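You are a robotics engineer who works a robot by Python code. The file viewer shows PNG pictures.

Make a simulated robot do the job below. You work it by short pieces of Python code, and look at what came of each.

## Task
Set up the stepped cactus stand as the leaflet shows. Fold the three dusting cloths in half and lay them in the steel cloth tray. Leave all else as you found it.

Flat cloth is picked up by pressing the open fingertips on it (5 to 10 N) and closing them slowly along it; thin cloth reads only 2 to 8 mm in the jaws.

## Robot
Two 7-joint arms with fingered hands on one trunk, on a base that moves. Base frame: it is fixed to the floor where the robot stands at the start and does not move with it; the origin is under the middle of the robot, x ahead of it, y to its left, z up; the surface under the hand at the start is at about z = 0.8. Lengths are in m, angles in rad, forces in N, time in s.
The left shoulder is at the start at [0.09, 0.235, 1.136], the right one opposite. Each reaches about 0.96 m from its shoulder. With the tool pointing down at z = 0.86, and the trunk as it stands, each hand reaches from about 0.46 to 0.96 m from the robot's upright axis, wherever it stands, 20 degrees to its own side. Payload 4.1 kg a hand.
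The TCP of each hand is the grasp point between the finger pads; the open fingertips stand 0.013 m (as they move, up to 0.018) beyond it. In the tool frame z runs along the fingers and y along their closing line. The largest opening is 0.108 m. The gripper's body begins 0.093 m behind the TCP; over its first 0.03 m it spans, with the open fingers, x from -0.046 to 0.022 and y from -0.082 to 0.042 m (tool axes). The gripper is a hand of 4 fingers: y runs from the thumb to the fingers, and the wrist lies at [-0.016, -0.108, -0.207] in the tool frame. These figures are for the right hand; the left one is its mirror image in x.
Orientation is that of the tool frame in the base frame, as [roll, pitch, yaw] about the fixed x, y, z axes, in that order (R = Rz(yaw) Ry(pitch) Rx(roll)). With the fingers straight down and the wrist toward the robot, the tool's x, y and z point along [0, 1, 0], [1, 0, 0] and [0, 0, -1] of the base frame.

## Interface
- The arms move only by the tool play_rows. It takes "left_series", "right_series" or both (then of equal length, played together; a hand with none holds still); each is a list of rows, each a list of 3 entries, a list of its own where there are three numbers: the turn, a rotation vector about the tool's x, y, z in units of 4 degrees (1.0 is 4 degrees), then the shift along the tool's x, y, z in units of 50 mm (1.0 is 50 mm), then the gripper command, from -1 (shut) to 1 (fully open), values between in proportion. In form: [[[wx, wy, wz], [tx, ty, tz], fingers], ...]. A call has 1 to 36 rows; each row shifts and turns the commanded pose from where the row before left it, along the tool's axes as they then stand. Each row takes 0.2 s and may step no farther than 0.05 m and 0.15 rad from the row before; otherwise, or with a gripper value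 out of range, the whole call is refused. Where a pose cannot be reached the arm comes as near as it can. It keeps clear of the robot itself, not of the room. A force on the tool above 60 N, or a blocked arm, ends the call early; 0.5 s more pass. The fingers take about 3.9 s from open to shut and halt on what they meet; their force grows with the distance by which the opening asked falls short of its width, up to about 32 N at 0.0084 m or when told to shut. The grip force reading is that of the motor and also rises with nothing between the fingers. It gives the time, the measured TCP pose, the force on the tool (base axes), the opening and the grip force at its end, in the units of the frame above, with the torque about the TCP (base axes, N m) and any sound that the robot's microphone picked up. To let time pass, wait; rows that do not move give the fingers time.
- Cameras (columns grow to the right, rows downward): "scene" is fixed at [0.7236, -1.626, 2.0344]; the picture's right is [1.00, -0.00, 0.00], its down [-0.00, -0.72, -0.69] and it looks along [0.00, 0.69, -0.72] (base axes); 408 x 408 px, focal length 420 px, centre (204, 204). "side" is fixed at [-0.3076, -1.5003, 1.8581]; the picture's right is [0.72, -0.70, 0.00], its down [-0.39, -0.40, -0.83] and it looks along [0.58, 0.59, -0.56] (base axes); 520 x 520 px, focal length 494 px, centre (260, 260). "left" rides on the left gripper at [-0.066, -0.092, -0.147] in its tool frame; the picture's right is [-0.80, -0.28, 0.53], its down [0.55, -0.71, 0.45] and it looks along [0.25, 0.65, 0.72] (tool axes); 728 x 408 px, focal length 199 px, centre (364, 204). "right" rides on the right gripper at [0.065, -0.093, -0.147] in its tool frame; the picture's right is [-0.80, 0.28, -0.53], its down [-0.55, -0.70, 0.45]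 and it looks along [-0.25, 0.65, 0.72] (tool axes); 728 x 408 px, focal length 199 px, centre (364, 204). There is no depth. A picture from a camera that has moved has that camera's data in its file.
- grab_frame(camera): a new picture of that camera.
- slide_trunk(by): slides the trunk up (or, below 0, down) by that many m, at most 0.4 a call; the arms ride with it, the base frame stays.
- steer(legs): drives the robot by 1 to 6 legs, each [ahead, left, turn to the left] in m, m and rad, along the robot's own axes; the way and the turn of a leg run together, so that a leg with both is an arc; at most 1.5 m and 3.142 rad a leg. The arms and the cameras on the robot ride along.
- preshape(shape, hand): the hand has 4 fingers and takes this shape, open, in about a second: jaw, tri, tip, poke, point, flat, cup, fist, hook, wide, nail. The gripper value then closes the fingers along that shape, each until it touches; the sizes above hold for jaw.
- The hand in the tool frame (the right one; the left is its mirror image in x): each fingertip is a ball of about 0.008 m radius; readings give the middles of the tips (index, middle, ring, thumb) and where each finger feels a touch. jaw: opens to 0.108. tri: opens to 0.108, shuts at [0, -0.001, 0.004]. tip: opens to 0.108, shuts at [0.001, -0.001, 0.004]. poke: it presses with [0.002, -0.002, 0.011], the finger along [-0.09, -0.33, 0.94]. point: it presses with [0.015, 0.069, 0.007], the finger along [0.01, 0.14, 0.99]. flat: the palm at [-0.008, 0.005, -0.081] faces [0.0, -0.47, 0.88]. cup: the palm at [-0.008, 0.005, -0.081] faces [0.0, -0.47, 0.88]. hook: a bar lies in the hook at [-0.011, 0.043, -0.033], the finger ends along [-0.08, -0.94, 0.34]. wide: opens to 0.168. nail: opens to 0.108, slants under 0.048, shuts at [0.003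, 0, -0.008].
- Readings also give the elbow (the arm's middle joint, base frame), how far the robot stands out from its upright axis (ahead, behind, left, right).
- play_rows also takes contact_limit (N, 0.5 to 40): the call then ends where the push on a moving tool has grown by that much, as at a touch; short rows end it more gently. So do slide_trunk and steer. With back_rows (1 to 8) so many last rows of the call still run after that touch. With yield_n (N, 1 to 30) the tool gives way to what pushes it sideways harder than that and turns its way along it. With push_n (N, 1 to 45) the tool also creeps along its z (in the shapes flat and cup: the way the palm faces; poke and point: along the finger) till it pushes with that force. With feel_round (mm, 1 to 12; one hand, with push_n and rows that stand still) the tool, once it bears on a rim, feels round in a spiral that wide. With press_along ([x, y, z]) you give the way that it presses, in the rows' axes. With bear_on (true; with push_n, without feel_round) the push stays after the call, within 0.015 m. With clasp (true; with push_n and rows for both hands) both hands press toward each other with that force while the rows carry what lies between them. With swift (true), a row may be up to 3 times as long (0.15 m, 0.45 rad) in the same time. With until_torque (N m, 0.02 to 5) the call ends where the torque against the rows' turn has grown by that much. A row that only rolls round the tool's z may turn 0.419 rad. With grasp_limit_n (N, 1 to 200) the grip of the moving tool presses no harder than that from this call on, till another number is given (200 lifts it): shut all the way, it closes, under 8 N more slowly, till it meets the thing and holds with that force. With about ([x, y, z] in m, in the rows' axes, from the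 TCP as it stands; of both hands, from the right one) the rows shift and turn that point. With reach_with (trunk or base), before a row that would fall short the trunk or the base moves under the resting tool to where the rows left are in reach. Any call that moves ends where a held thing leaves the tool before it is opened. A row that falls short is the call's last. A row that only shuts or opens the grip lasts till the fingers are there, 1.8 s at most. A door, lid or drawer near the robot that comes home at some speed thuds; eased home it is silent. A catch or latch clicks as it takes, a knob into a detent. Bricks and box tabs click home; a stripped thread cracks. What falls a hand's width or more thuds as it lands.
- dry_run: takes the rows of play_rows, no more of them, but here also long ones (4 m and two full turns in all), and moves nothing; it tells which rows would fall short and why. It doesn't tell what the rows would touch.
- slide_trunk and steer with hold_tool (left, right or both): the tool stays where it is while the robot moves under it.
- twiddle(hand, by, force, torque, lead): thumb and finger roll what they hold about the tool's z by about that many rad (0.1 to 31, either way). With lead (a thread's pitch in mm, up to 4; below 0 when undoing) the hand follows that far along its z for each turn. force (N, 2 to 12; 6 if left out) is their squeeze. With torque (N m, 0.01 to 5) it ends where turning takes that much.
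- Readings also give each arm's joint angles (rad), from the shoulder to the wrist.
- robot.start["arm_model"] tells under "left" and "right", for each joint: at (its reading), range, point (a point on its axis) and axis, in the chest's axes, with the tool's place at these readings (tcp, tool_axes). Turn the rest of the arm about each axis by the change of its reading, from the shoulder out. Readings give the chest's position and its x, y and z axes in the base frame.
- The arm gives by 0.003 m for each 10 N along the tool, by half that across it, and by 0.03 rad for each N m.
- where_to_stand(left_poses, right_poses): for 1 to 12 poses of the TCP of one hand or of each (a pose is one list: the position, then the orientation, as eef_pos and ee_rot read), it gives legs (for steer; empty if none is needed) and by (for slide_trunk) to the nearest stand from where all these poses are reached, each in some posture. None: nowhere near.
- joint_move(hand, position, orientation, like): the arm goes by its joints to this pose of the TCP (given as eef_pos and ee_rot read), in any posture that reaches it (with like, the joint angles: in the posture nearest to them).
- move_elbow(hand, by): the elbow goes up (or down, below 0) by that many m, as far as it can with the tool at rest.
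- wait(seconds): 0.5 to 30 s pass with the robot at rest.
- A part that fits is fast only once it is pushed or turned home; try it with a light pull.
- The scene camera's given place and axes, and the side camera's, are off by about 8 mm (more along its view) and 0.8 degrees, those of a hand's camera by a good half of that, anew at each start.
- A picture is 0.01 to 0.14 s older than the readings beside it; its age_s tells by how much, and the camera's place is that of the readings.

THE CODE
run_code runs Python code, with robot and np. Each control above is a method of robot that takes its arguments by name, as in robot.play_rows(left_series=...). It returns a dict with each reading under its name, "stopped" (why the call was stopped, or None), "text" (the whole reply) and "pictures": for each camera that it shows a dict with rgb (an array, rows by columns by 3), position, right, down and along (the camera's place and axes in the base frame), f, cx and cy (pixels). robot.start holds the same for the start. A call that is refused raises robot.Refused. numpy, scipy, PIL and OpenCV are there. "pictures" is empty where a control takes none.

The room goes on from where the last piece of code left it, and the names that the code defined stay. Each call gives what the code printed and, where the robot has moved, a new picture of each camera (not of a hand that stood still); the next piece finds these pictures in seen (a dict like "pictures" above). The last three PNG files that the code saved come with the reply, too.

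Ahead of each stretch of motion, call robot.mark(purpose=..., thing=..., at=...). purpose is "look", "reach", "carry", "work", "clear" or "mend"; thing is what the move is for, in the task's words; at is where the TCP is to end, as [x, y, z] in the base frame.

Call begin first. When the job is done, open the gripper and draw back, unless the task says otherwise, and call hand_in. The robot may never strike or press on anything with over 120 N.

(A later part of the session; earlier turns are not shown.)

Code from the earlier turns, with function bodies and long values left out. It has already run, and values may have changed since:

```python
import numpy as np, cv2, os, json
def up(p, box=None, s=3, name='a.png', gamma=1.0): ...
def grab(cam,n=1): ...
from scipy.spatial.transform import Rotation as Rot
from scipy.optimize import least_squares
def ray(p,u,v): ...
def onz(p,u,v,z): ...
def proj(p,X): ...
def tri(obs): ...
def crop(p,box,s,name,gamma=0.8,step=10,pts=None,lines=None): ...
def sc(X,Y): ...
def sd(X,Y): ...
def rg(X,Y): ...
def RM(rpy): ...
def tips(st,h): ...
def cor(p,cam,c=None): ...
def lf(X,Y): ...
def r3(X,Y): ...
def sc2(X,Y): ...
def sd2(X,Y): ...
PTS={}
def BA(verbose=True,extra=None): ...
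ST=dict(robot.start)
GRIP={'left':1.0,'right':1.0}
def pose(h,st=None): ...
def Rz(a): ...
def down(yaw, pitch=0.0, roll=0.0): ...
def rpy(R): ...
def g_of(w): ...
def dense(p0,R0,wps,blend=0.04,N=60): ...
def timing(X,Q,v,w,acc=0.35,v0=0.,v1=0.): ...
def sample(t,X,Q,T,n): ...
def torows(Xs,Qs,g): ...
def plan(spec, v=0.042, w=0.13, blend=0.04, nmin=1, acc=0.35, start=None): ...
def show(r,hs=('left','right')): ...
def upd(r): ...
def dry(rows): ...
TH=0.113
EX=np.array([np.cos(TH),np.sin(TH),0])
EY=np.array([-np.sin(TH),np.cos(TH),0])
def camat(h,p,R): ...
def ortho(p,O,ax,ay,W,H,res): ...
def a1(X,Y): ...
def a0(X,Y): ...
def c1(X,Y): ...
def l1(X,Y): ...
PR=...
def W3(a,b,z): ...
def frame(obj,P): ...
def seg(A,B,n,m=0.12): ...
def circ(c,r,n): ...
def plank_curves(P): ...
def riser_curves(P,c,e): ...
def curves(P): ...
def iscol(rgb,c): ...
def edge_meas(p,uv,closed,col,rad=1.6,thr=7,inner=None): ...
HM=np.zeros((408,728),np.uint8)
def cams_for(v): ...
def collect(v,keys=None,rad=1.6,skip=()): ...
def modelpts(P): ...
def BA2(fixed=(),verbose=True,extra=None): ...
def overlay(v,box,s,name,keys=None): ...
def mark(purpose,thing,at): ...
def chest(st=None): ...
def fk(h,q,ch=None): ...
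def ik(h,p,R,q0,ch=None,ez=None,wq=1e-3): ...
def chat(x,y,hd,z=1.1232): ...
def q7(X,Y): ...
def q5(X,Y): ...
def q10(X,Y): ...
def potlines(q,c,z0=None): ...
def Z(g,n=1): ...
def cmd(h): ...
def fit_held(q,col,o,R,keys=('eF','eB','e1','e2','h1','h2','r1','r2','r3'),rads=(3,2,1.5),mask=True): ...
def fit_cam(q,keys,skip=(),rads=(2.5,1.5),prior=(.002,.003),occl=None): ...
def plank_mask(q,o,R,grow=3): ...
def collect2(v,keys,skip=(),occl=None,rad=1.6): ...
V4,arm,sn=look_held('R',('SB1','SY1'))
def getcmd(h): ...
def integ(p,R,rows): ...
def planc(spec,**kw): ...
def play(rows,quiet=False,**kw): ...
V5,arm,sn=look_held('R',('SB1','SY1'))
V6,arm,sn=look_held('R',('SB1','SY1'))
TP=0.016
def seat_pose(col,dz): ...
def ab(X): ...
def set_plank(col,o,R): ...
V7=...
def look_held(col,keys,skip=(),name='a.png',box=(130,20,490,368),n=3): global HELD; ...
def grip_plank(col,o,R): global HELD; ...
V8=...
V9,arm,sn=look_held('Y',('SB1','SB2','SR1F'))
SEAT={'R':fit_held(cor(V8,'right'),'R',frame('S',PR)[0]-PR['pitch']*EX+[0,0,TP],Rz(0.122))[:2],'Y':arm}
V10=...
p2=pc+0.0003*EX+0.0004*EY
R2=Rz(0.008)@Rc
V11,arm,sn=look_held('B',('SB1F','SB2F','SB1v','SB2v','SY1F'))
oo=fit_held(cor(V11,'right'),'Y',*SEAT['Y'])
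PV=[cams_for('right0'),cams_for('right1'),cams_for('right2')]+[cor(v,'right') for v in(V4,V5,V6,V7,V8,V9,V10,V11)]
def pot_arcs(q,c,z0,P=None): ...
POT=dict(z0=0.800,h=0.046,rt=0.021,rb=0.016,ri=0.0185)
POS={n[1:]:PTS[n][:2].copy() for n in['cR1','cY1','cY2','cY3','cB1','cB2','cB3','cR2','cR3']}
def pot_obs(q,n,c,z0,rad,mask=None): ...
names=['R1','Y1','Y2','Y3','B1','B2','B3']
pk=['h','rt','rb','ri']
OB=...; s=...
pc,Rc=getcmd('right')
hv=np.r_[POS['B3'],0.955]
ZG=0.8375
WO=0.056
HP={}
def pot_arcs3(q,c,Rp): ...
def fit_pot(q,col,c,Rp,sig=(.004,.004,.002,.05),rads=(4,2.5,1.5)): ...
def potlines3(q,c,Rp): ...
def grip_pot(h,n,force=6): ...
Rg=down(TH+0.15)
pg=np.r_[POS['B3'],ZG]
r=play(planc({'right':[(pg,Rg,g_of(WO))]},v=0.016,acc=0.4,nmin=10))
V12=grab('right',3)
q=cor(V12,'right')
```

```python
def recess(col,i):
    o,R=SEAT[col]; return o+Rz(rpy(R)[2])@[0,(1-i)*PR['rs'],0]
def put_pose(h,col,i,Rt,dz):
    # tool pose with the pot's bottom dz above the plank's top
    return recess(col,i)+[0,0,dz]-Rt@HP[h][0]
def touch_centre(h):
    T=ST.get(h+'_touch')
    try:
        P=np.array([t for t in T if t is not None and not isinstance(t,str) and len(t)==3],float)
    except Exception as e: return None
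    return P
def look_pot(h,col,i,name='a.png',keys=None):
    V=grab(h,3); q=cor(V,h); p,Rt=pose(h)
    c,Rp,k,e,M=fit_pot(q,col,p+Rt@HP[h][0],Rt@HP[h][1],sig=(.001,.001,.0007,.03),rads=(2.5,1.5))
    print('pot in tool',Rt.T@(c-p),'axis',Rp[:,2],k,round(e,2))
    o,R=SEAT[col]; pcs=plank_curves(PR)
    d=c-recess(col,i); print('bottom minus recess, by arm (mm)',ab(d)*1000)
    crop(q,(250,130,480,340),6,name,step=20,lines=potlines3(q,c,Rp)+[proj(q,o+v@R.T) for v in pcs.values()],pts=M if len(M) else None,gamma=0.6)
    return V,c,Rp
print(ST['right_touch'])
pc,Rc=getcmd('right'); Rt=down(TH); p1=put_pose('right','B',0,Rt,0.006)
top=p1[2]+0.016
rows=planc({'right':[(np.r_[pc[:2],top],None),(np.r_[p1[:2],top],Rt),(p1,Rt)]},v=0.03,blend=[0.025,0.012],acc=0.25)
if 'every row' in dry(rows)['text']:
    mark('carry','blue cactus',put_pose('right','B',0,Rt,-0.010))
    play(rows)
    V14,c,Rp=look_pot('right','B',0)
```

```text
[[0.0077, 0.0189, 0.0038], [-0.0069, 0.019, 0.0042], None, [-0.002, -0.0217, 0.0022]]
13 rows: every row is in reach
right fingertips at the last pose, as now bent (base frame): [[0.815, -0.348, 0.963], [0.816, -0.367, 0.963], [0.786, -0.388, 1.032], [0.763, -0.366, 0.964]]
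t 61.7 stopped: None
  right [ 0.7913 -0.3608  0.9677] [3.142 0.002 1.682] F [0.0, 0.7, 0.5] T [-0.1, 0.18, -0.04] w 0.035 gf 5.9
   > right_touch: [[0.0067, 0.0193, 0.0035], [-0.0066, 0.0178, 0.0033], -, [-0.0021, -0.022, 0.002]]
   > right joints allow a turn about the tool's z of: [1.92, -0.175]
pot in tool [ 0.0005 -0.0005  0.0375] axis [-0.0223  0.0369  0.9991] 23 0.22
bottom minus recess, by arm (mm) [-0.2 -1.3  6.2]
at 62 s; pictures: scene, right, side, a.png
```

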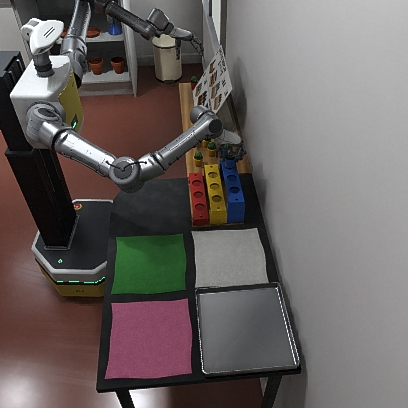

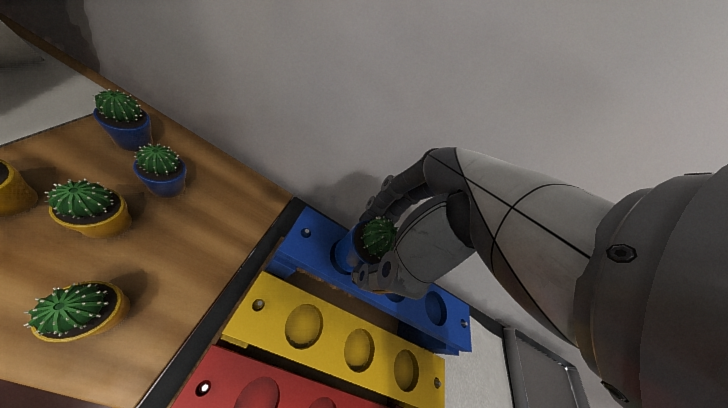

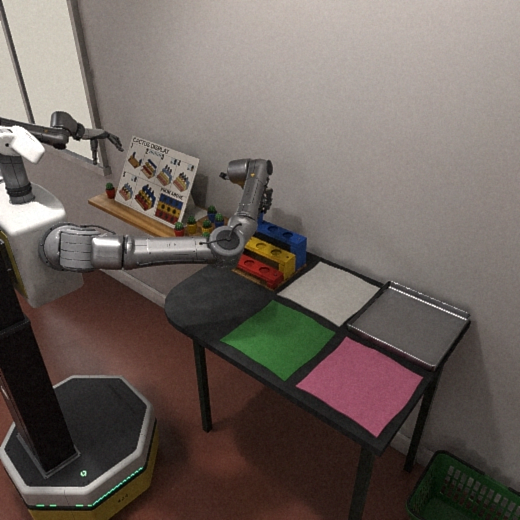

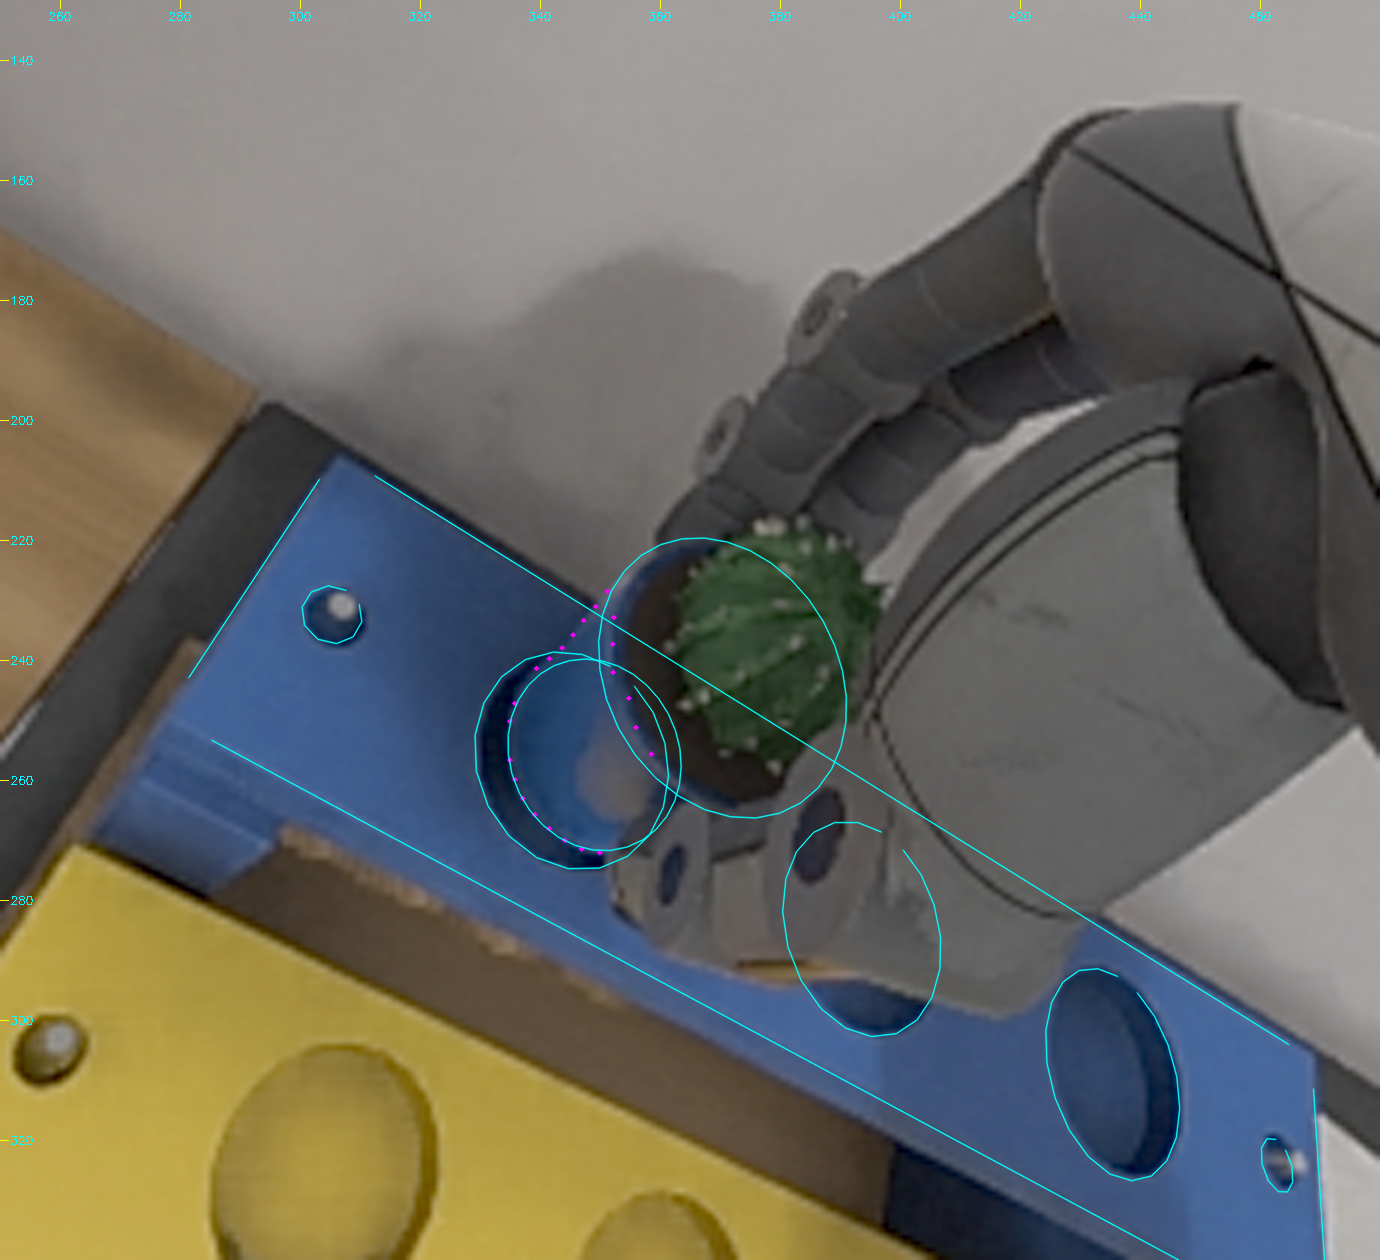

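```python
def lower_pot(h,col,i,c,Rp,depth=0.0105):
    pc,Rc=getcmd(h); mid=c+Rp[:,2]*0.005
    d=recess(col,i)-mid; d[2]=0; dz=c[2]-(recess(col,i)[2]-depth)
    r=play(planc({h:[(pc+d-[0,0,0.004],None),(pc+d-[0,0,dz],None)]},v=0.005,acc=2,blend=0.002),contact_limit=5)
    return r
r=lower_pot('right','B',0,c,Rp)
V15,c,Rp=look_pot('right','B',0)
```

```text
t 62.9 stopped: None
  right [ 0.7913 -0.3593  0.9517] [3.142 0.002 1.682] F [1.7, 0.2, 2.3] T [-0.02, 0.28, -0.03] w 0.035 gf 5.9
   > right_touch: [[0.0073, 0.0179, 0.0043], [-0.0072, 0.0175, 0.0046], -, [-0.0016, -0.0229, 0.0032]]
   > right joints allow a turn about the tool's z of: [1.92, -0.175]
pot in tool [ 0.0007 -0.0013  0.0376] axis [-0.001   0.035   0.9994] 11 0.14
bottom minus recess, by arm (mm) [-0.8  0.4 -9.9]
at 63 s; pictures: scene, right, side, a.png
```

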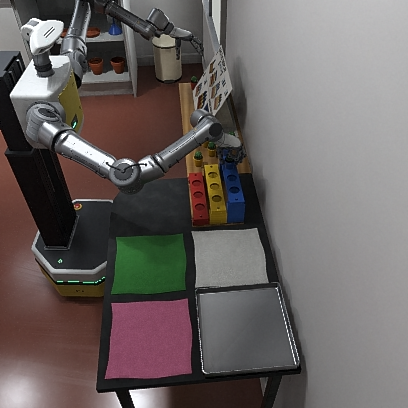

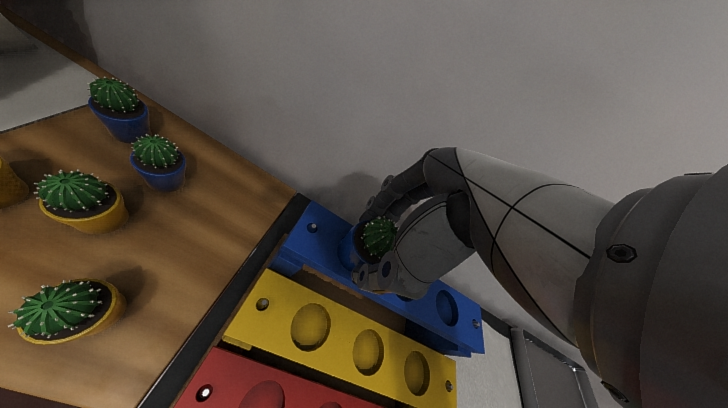

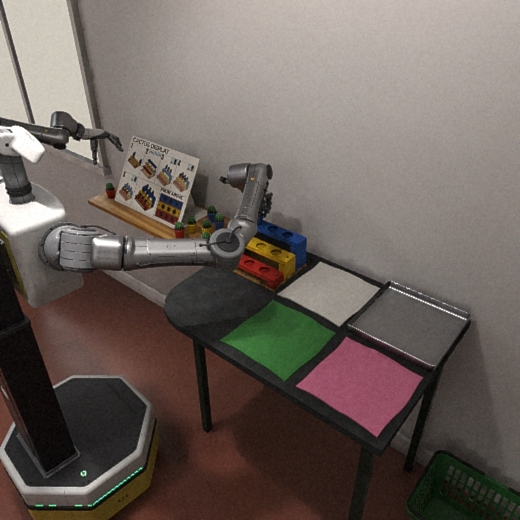

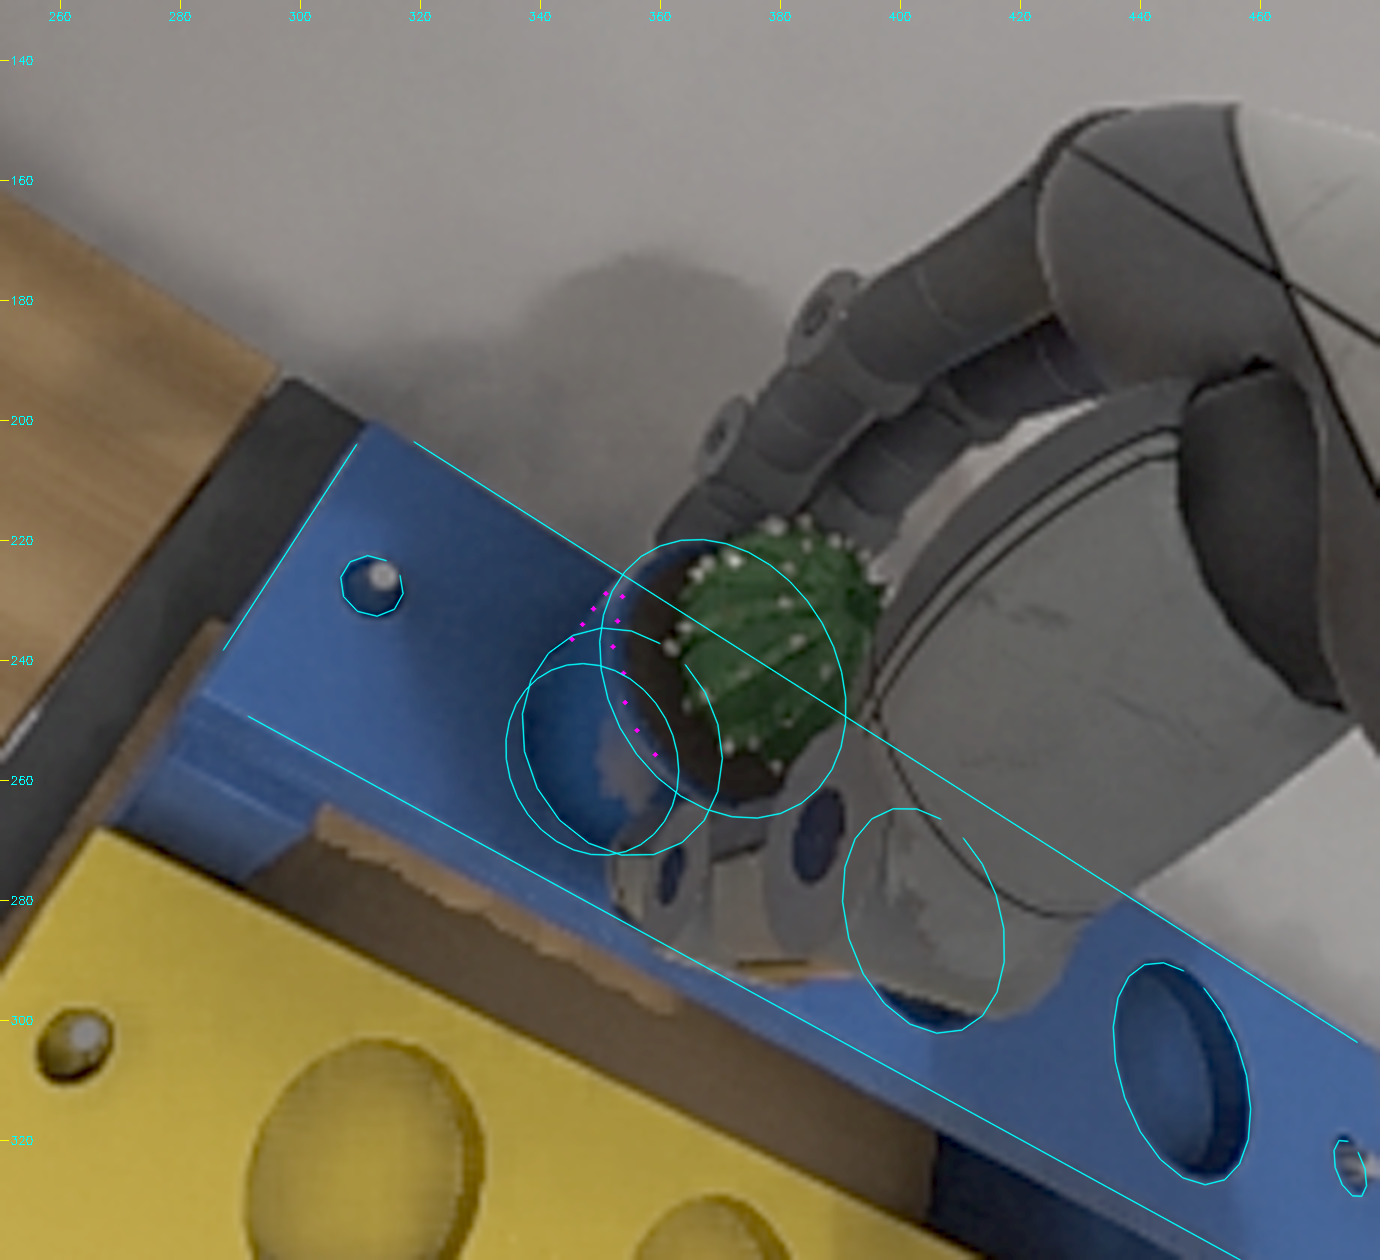

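```python
qt=camat('right',np.zeros(3),np.eye(3))
def onx(q,u,v,x):
    o,d=ray(q,u,v); return o+d*(x-o[0])/d[0]
def b7(X,Y): return (290+X/7,160+Y/7)
for nm,uv,x in [('ix DIP disc',b7(583,248),0.018),('ix PIP disc',b7(692,122),0.019),('ix PIP top',b7(722,72),0.017),('th IP disc',b7(498,878),0.008),('th MP disc',b7(680,805),0.009),('th IP low edge',b7(485,972),0.008),('th low far',b7(660,1018),-0.012),('th base',b7(900,1022),-0.01)]:
    print(nm,onx(qt,*uv,x))
V=V12; q=cor(V,'right')
# leaflet edge in this view
for n in['lfBR','lfTR','lfBL','lfTL']: print(n,ab(PTS[n]))
print(ab(onz(q,281,78,0.802)),ab(onz(q,110,113,0.802)))
crop(grab('scene',4),(170,95,260,190),14,'a.png',gamma=0.6)
```

```text
ix DIP disc [ 0.018   0.0422 -0.0129]
ix PIP disc [ 0.019   0.0485 -0.0372]
ix PIP top [ 0.017   0.0615 -0.0373]
th IP disc [ 0.008  -0.0469 -0.0237]
th MP disc [ 0.009  -0.0461 -0.0534]
th IP low edge [ 0.008  -0.0561 -0.0266]
th low far [-0.012  -0.052  -0.0256]
th base [-0.01   -0.056  -0.0602]
lfBR [ 0.6477 -0.104   0.8063]
lfTR [ 0.797  -0.1072  1.0649]
lfBL [0.6497 0.3184 0.8046]
lfTL [0.7978 0.3143 1.0669]
[ 0.8402 -0.1031  0.802 ] [ 0.6589 -0.0934  0.802 ]
at 63 s; pictures: a.png
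```

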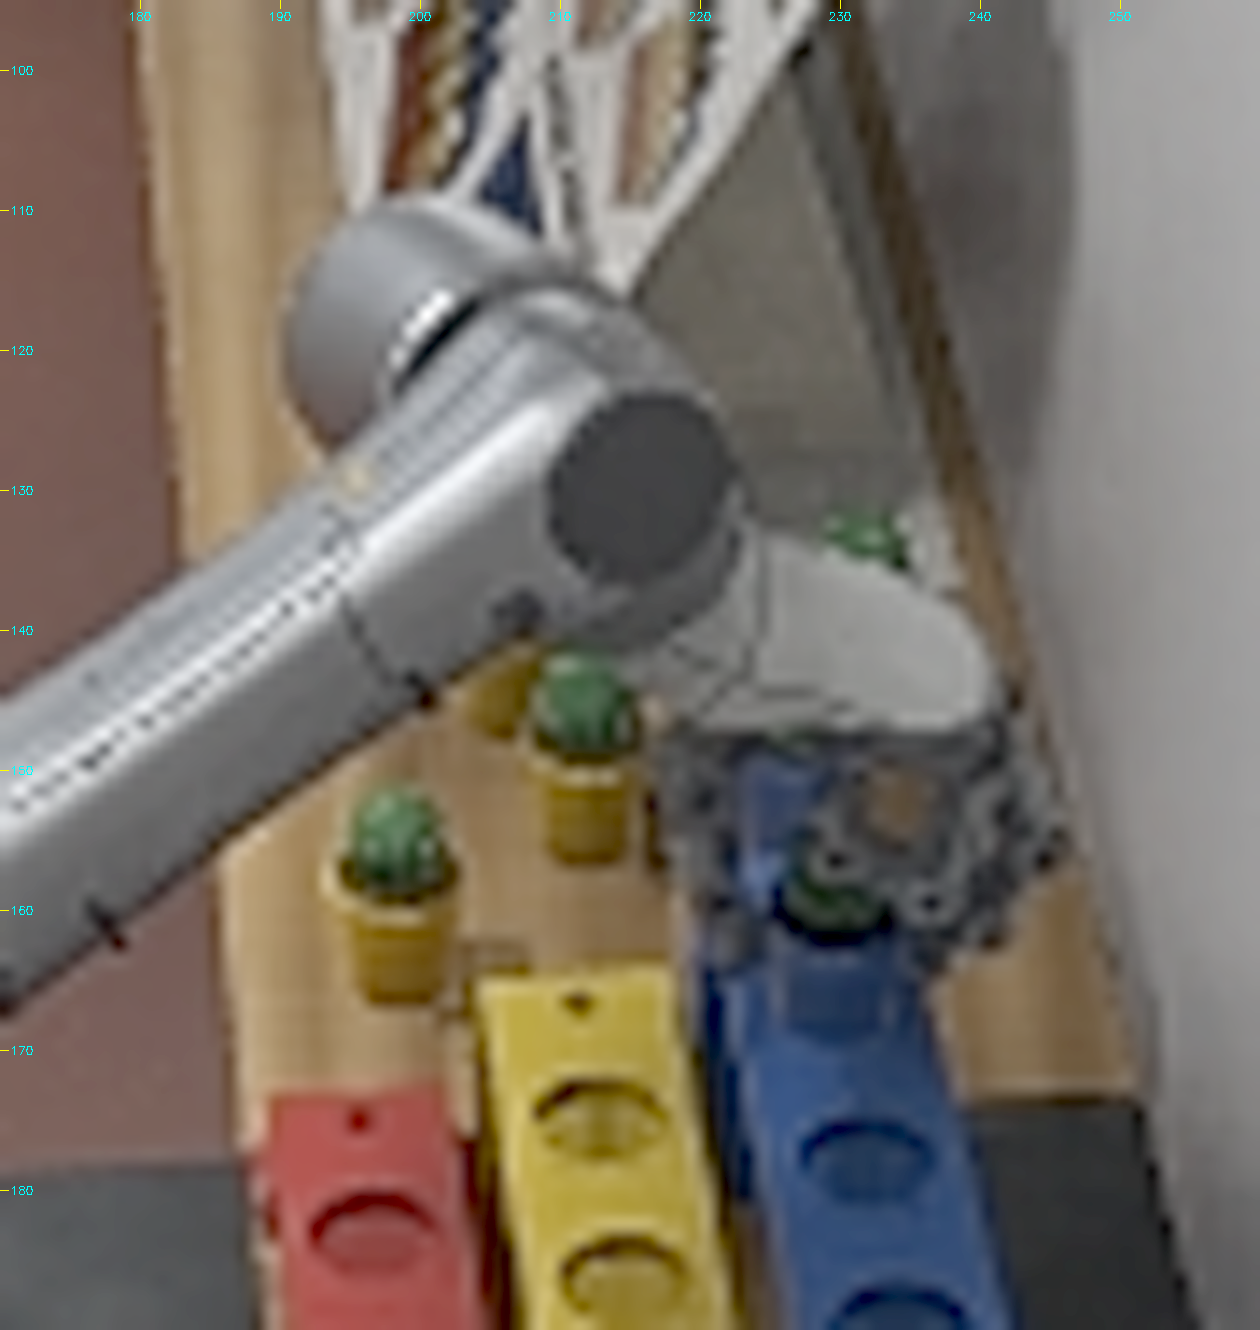

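```python
def release(h,thing):
    pc,Rc=getcmd(h); mark('clear',thing,pc+[0,0,0.06])
    return play({h+'_series':Z(g_of(WO))},quiet=True)
def grasp_pose(n,Rt,zc=0.8335):
    # tip centres (tool z=0.0037) on the pot's axis at height zc
    return np.r_[POS[n],zc]-Rt@[0.,-0.0005,0.0037]
qn=np.array(ST['right_joint angles'])
for yw in(0.45,0.52,0.61,0.7):
    Rt=down(TH+yw); print(yw,[x.round(3) for x in ik('right',grasp_pose('B2',Rt),Rt,qn)[:2]])
release('right','blue cactus')
pc,Rc=getcmd('right'); Rg=down(TH+0.05,0.26); pg=grasp_pose('B1',Rg,0.831)
rows=planc({'right':[(pc+[0,0,0.068],None),(pg+[0,0,0.18]-0.03*EX-0.08*EY,Rg),(pg+[0,0,0.11]-0.008*EX-0.005*EY,Rg),(pg+[0,0,0.06],Rg)]},v=0.035,blend=[0.015,0.05,0.03],acc=0.3)
if 'every row' in dry(rows)['text']:
    mark('reach','blue cactus',pg)
    play(rows)
    V16=grab('right',3); q=cor(V16,'right')
    crop(q,(200,60,500,360),4,'a.png',step=20,lines=sum([potlines3(q,np.r_[POS[n],0.8],np.eye(3)) for n in('B1','B2','Y1','Y2')],[]),gamma=0.6)
```

```text
0.45 [array([ 1.185,  0.408, -0.832,  1.008, -2.138,  1.051, -3.002]), np.float64(0.0)]
0.52 [array([ 1.449,  0.515, -1.476,  0.969, -1.57 ,  0.713, -3.002]), np.float64(0.001)]
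0.61 [array([ 1.467,  0.54 , -1.519,  1.033, -1.57 ,  0.671, -3.002]), np.float64(0.011)]
0.7 [array([ 1.489,  0.559, -1.567,  1.09 , -1.571,  0.625, -3.002]), np.float64(0.02)]
15 rows: every row is in reach
right fingertips at the last pose, as now bent (base frame): [[0.841, -0.048, 0.9], [0.845, -0.067, 0.9], [0.79, -0.094, 0.951], [0.774, -0.073, 0.882]]
t 68.1 stopped: None
  right [ 0.8074 -0.0634  0.8942] [2.887 0.002 1.731] F [1.4, 1.9, 0.2] T [-0.23, 0.25, -0.19] w 0.0563 gf 0.1
   > right joints allow a turn about the tool's z of: [1.222, -0.524]
at 68 s; pictures: scene, right, side, a.png
```

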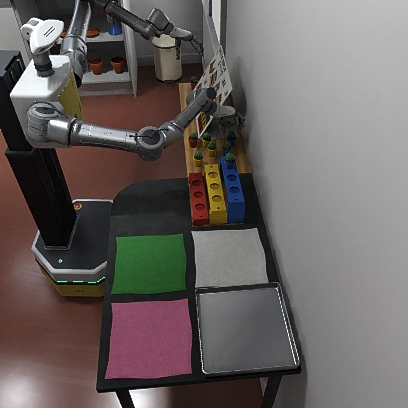

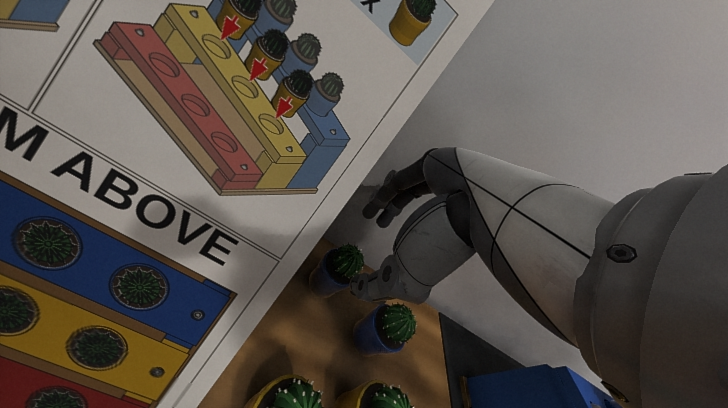

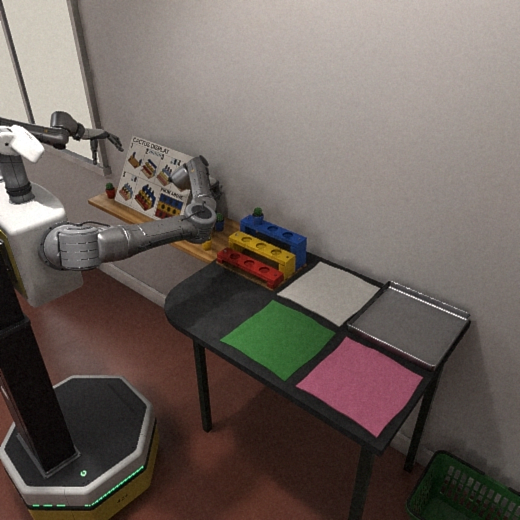

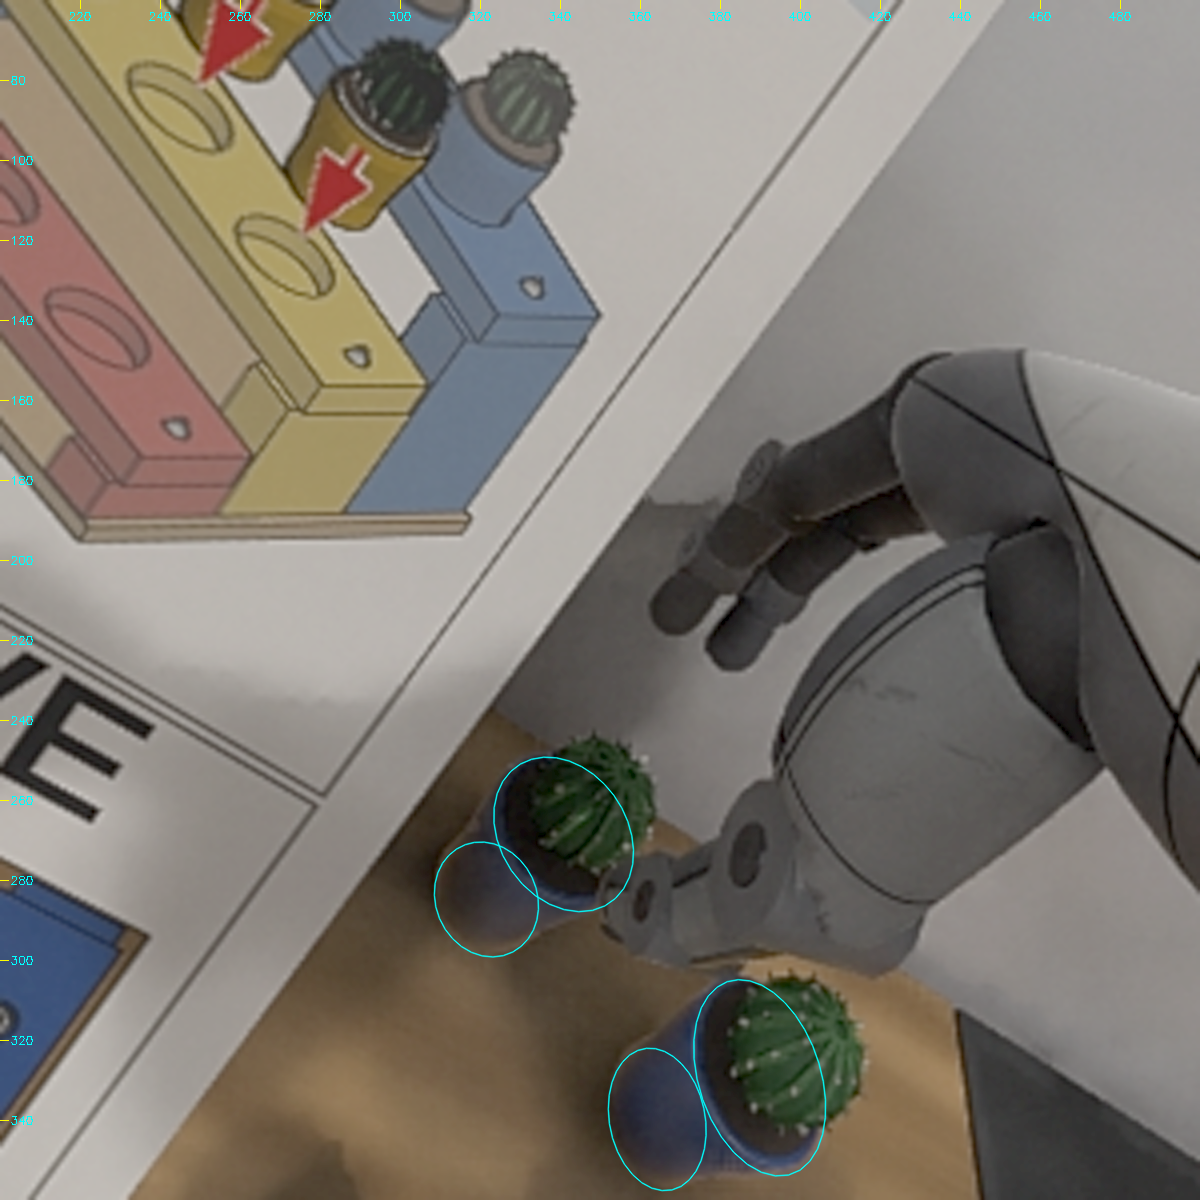

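```python
def grip_pot(h,n,force=6):
    r=play({h+'_series':Z(-1,1)},grasp_limit_n=force,quiet=True)
    if r[h+'_grasp_force']<force*0.6: r=play({h+'_series':Z(-1,3)},grasp_limit_n=force,quiet=True)
    show(r,[h])
    V=grab(h,3); q=cor(V,h); p,Rt=pose(h)
    c0=p+Rt@[0,-0.001,0.0037]; c0[2]=0.8
    c,Rp,k,e,M=fit_pot(q,n[0],c0,np.eye(3),sig=(.0015,.0015,.0005,.02),rads=(4,2.5,1.5))
    HP[h]=(Rt.T@(c-p),Rt.T@Rp); print('pot',ab(c),'was',ab(np.r_[POS[n],0.8]),'axis',Rp[:,2],k,round(e,2),'in tool',HP[h][0])
    crop(q,(290,160,440,320),5,'b.png',step=20,lines=potlines3(q,c,Rp),pts=M if len(M) else None,gamma=0.6)
    nt=sum(t is not None for t in (r.get(h+'_touch') or []))
    return V,(0.028<r[h+'_gripper_width']<0.046 and nt==3)
r=play(planc({'right':[(pg,Rg)]},v=0.014,acc=0.5))
if 'right_touch' not in r['text']:
    V17,ok=grip_pot('right','B1')
    if ok:
        pc,Rc=getcmd('right'); Rt=down(TH,0.26); p1=put_pose('right','B',1,Rt,0.006)
        top=p1[2]+0.012
        rows=planc({'right':[(pc+[0,0,0.10]-0.012*EX-0.004*EY,None),(W3(0.70,-0.27,top+0.01),Rt),(W3(0.675,-0.40,top+0.01),Rt),(W3(0.68,-0.514,top),Rt),(np.r_[p1[:2],top],Rt),(p1,Rt)]},v=0.035,blend=[0.02,0.05,0.03,0.03,0.01],acc=0.25)
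        if 'every row' in dry(rows)['text']: print('ready',p1)
```

```text
t 69.5 stopped: None
  right [ 0.8078 -0.0637  0.8341] [2.888 0.002 1.731] F [0.2, 0.4, -0.3] T [0.03, 0.1, -0.02] w 0.0563 gf 0.0
   > right joints allow a turn about the tool's z of: [1.222, -0.524]
t 71.0 stopped: None
  right [ 0.8079 -0.064   0.8345] [2.888 0.002 1.731] F [-0.5, 0.6, 0.4] T [-0.03, 0.06, -0.08] w 0.0372 gf 5.8
   > right_touch: [[0.0086, 0.0204, 0.0031], [-0.0066, 0.0182, 0.0034], -, [-0.0009, -0.0224, 0.0051]]
   > right joints allow a turn about the tool's z of: [1.222, -0.524]
pot [ 0.7955 -0.1547  0.8   ] was [ 0.7965 -0.154   0.8   ] axis [0. 0. 1.] 0 9 in tool [ 0.0001 -0.0087  0.0334]
19 rows: every row is in reach
right fingertips at the last pose, as now bent (base frame): [[0.821, -0.414, 0.966], [0.823, -0.433, 0.967], [0.777, -0.456, 1.024], [0.771, -0.432, 0.954]]
ready [ 0.7981 -0.4268  0.9645]
at 71 s; pictures: scene, right, side, b.png
```

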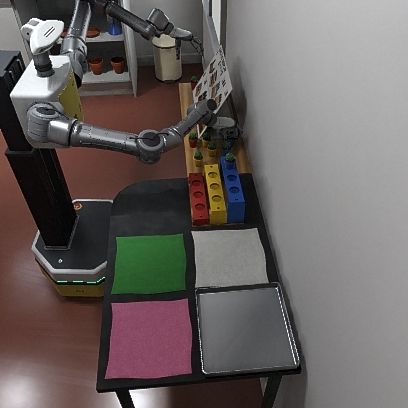

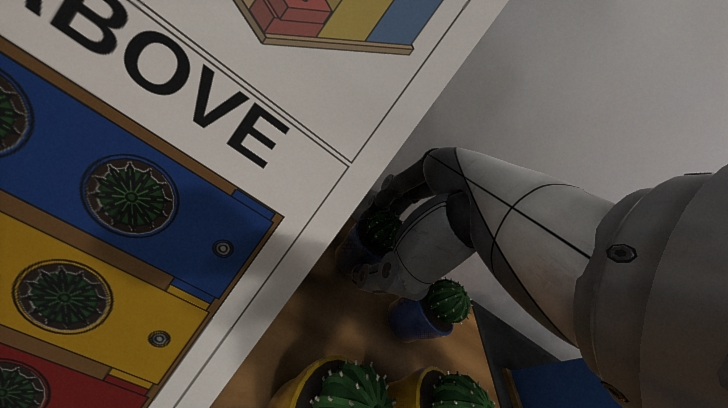

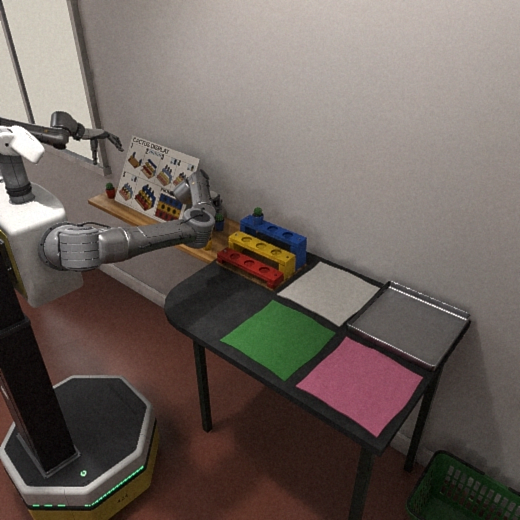

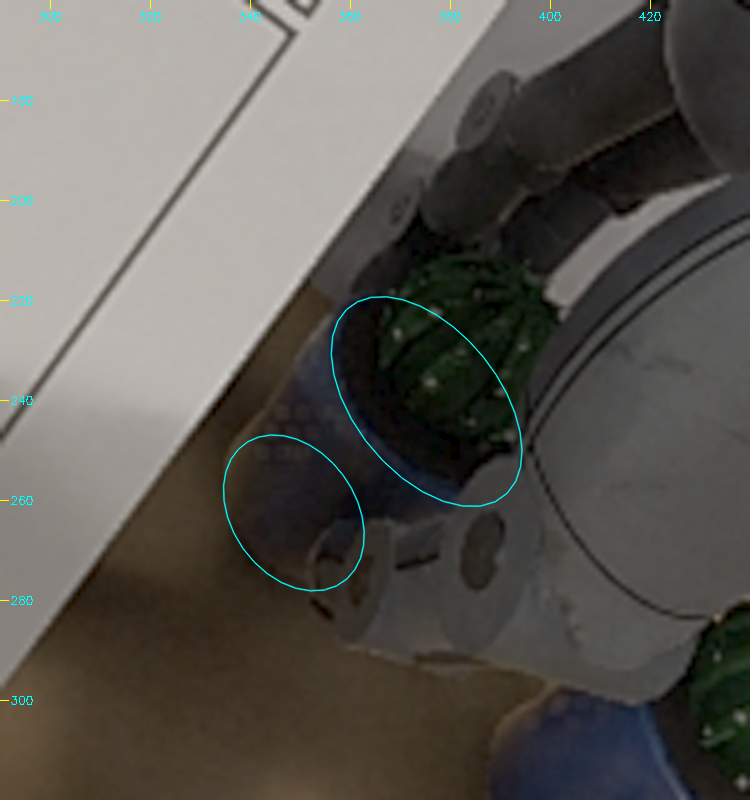

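```python
mark('carry','blue cactus',put_pose('right','B',1,Rt,-0.010))
play(rows)
V18,c,Rp=look_pot('right','B',1)
```

```text
t 75.3 stopped: None
  right [ 0.797  -0.4271  0.9645] [ 2.882 -0.002  1.683] F [1.5, 0.4, 0.5] T [-0.1, 0.31, -0.09] w 0.0356 gf 6.6
   > right_touch: [[0.0084, 0.0203, 0.0024], [-0.0067, 0.019, 0.0018], -, [-0.0007, -0.0221, 0.0036]]
   > right joints allow a turn about the tool's z of: [2.618, -0.175]
pot in tool [-0.0002 -0.0064  0.034 ] axis [-0.0656  0.0246  0.9975] 12 0.23
bottom minus recess, by arm (mm) [ 1.3 -0.3  6.1]
at 75 s; pictures: scene, right, side, a.png
```

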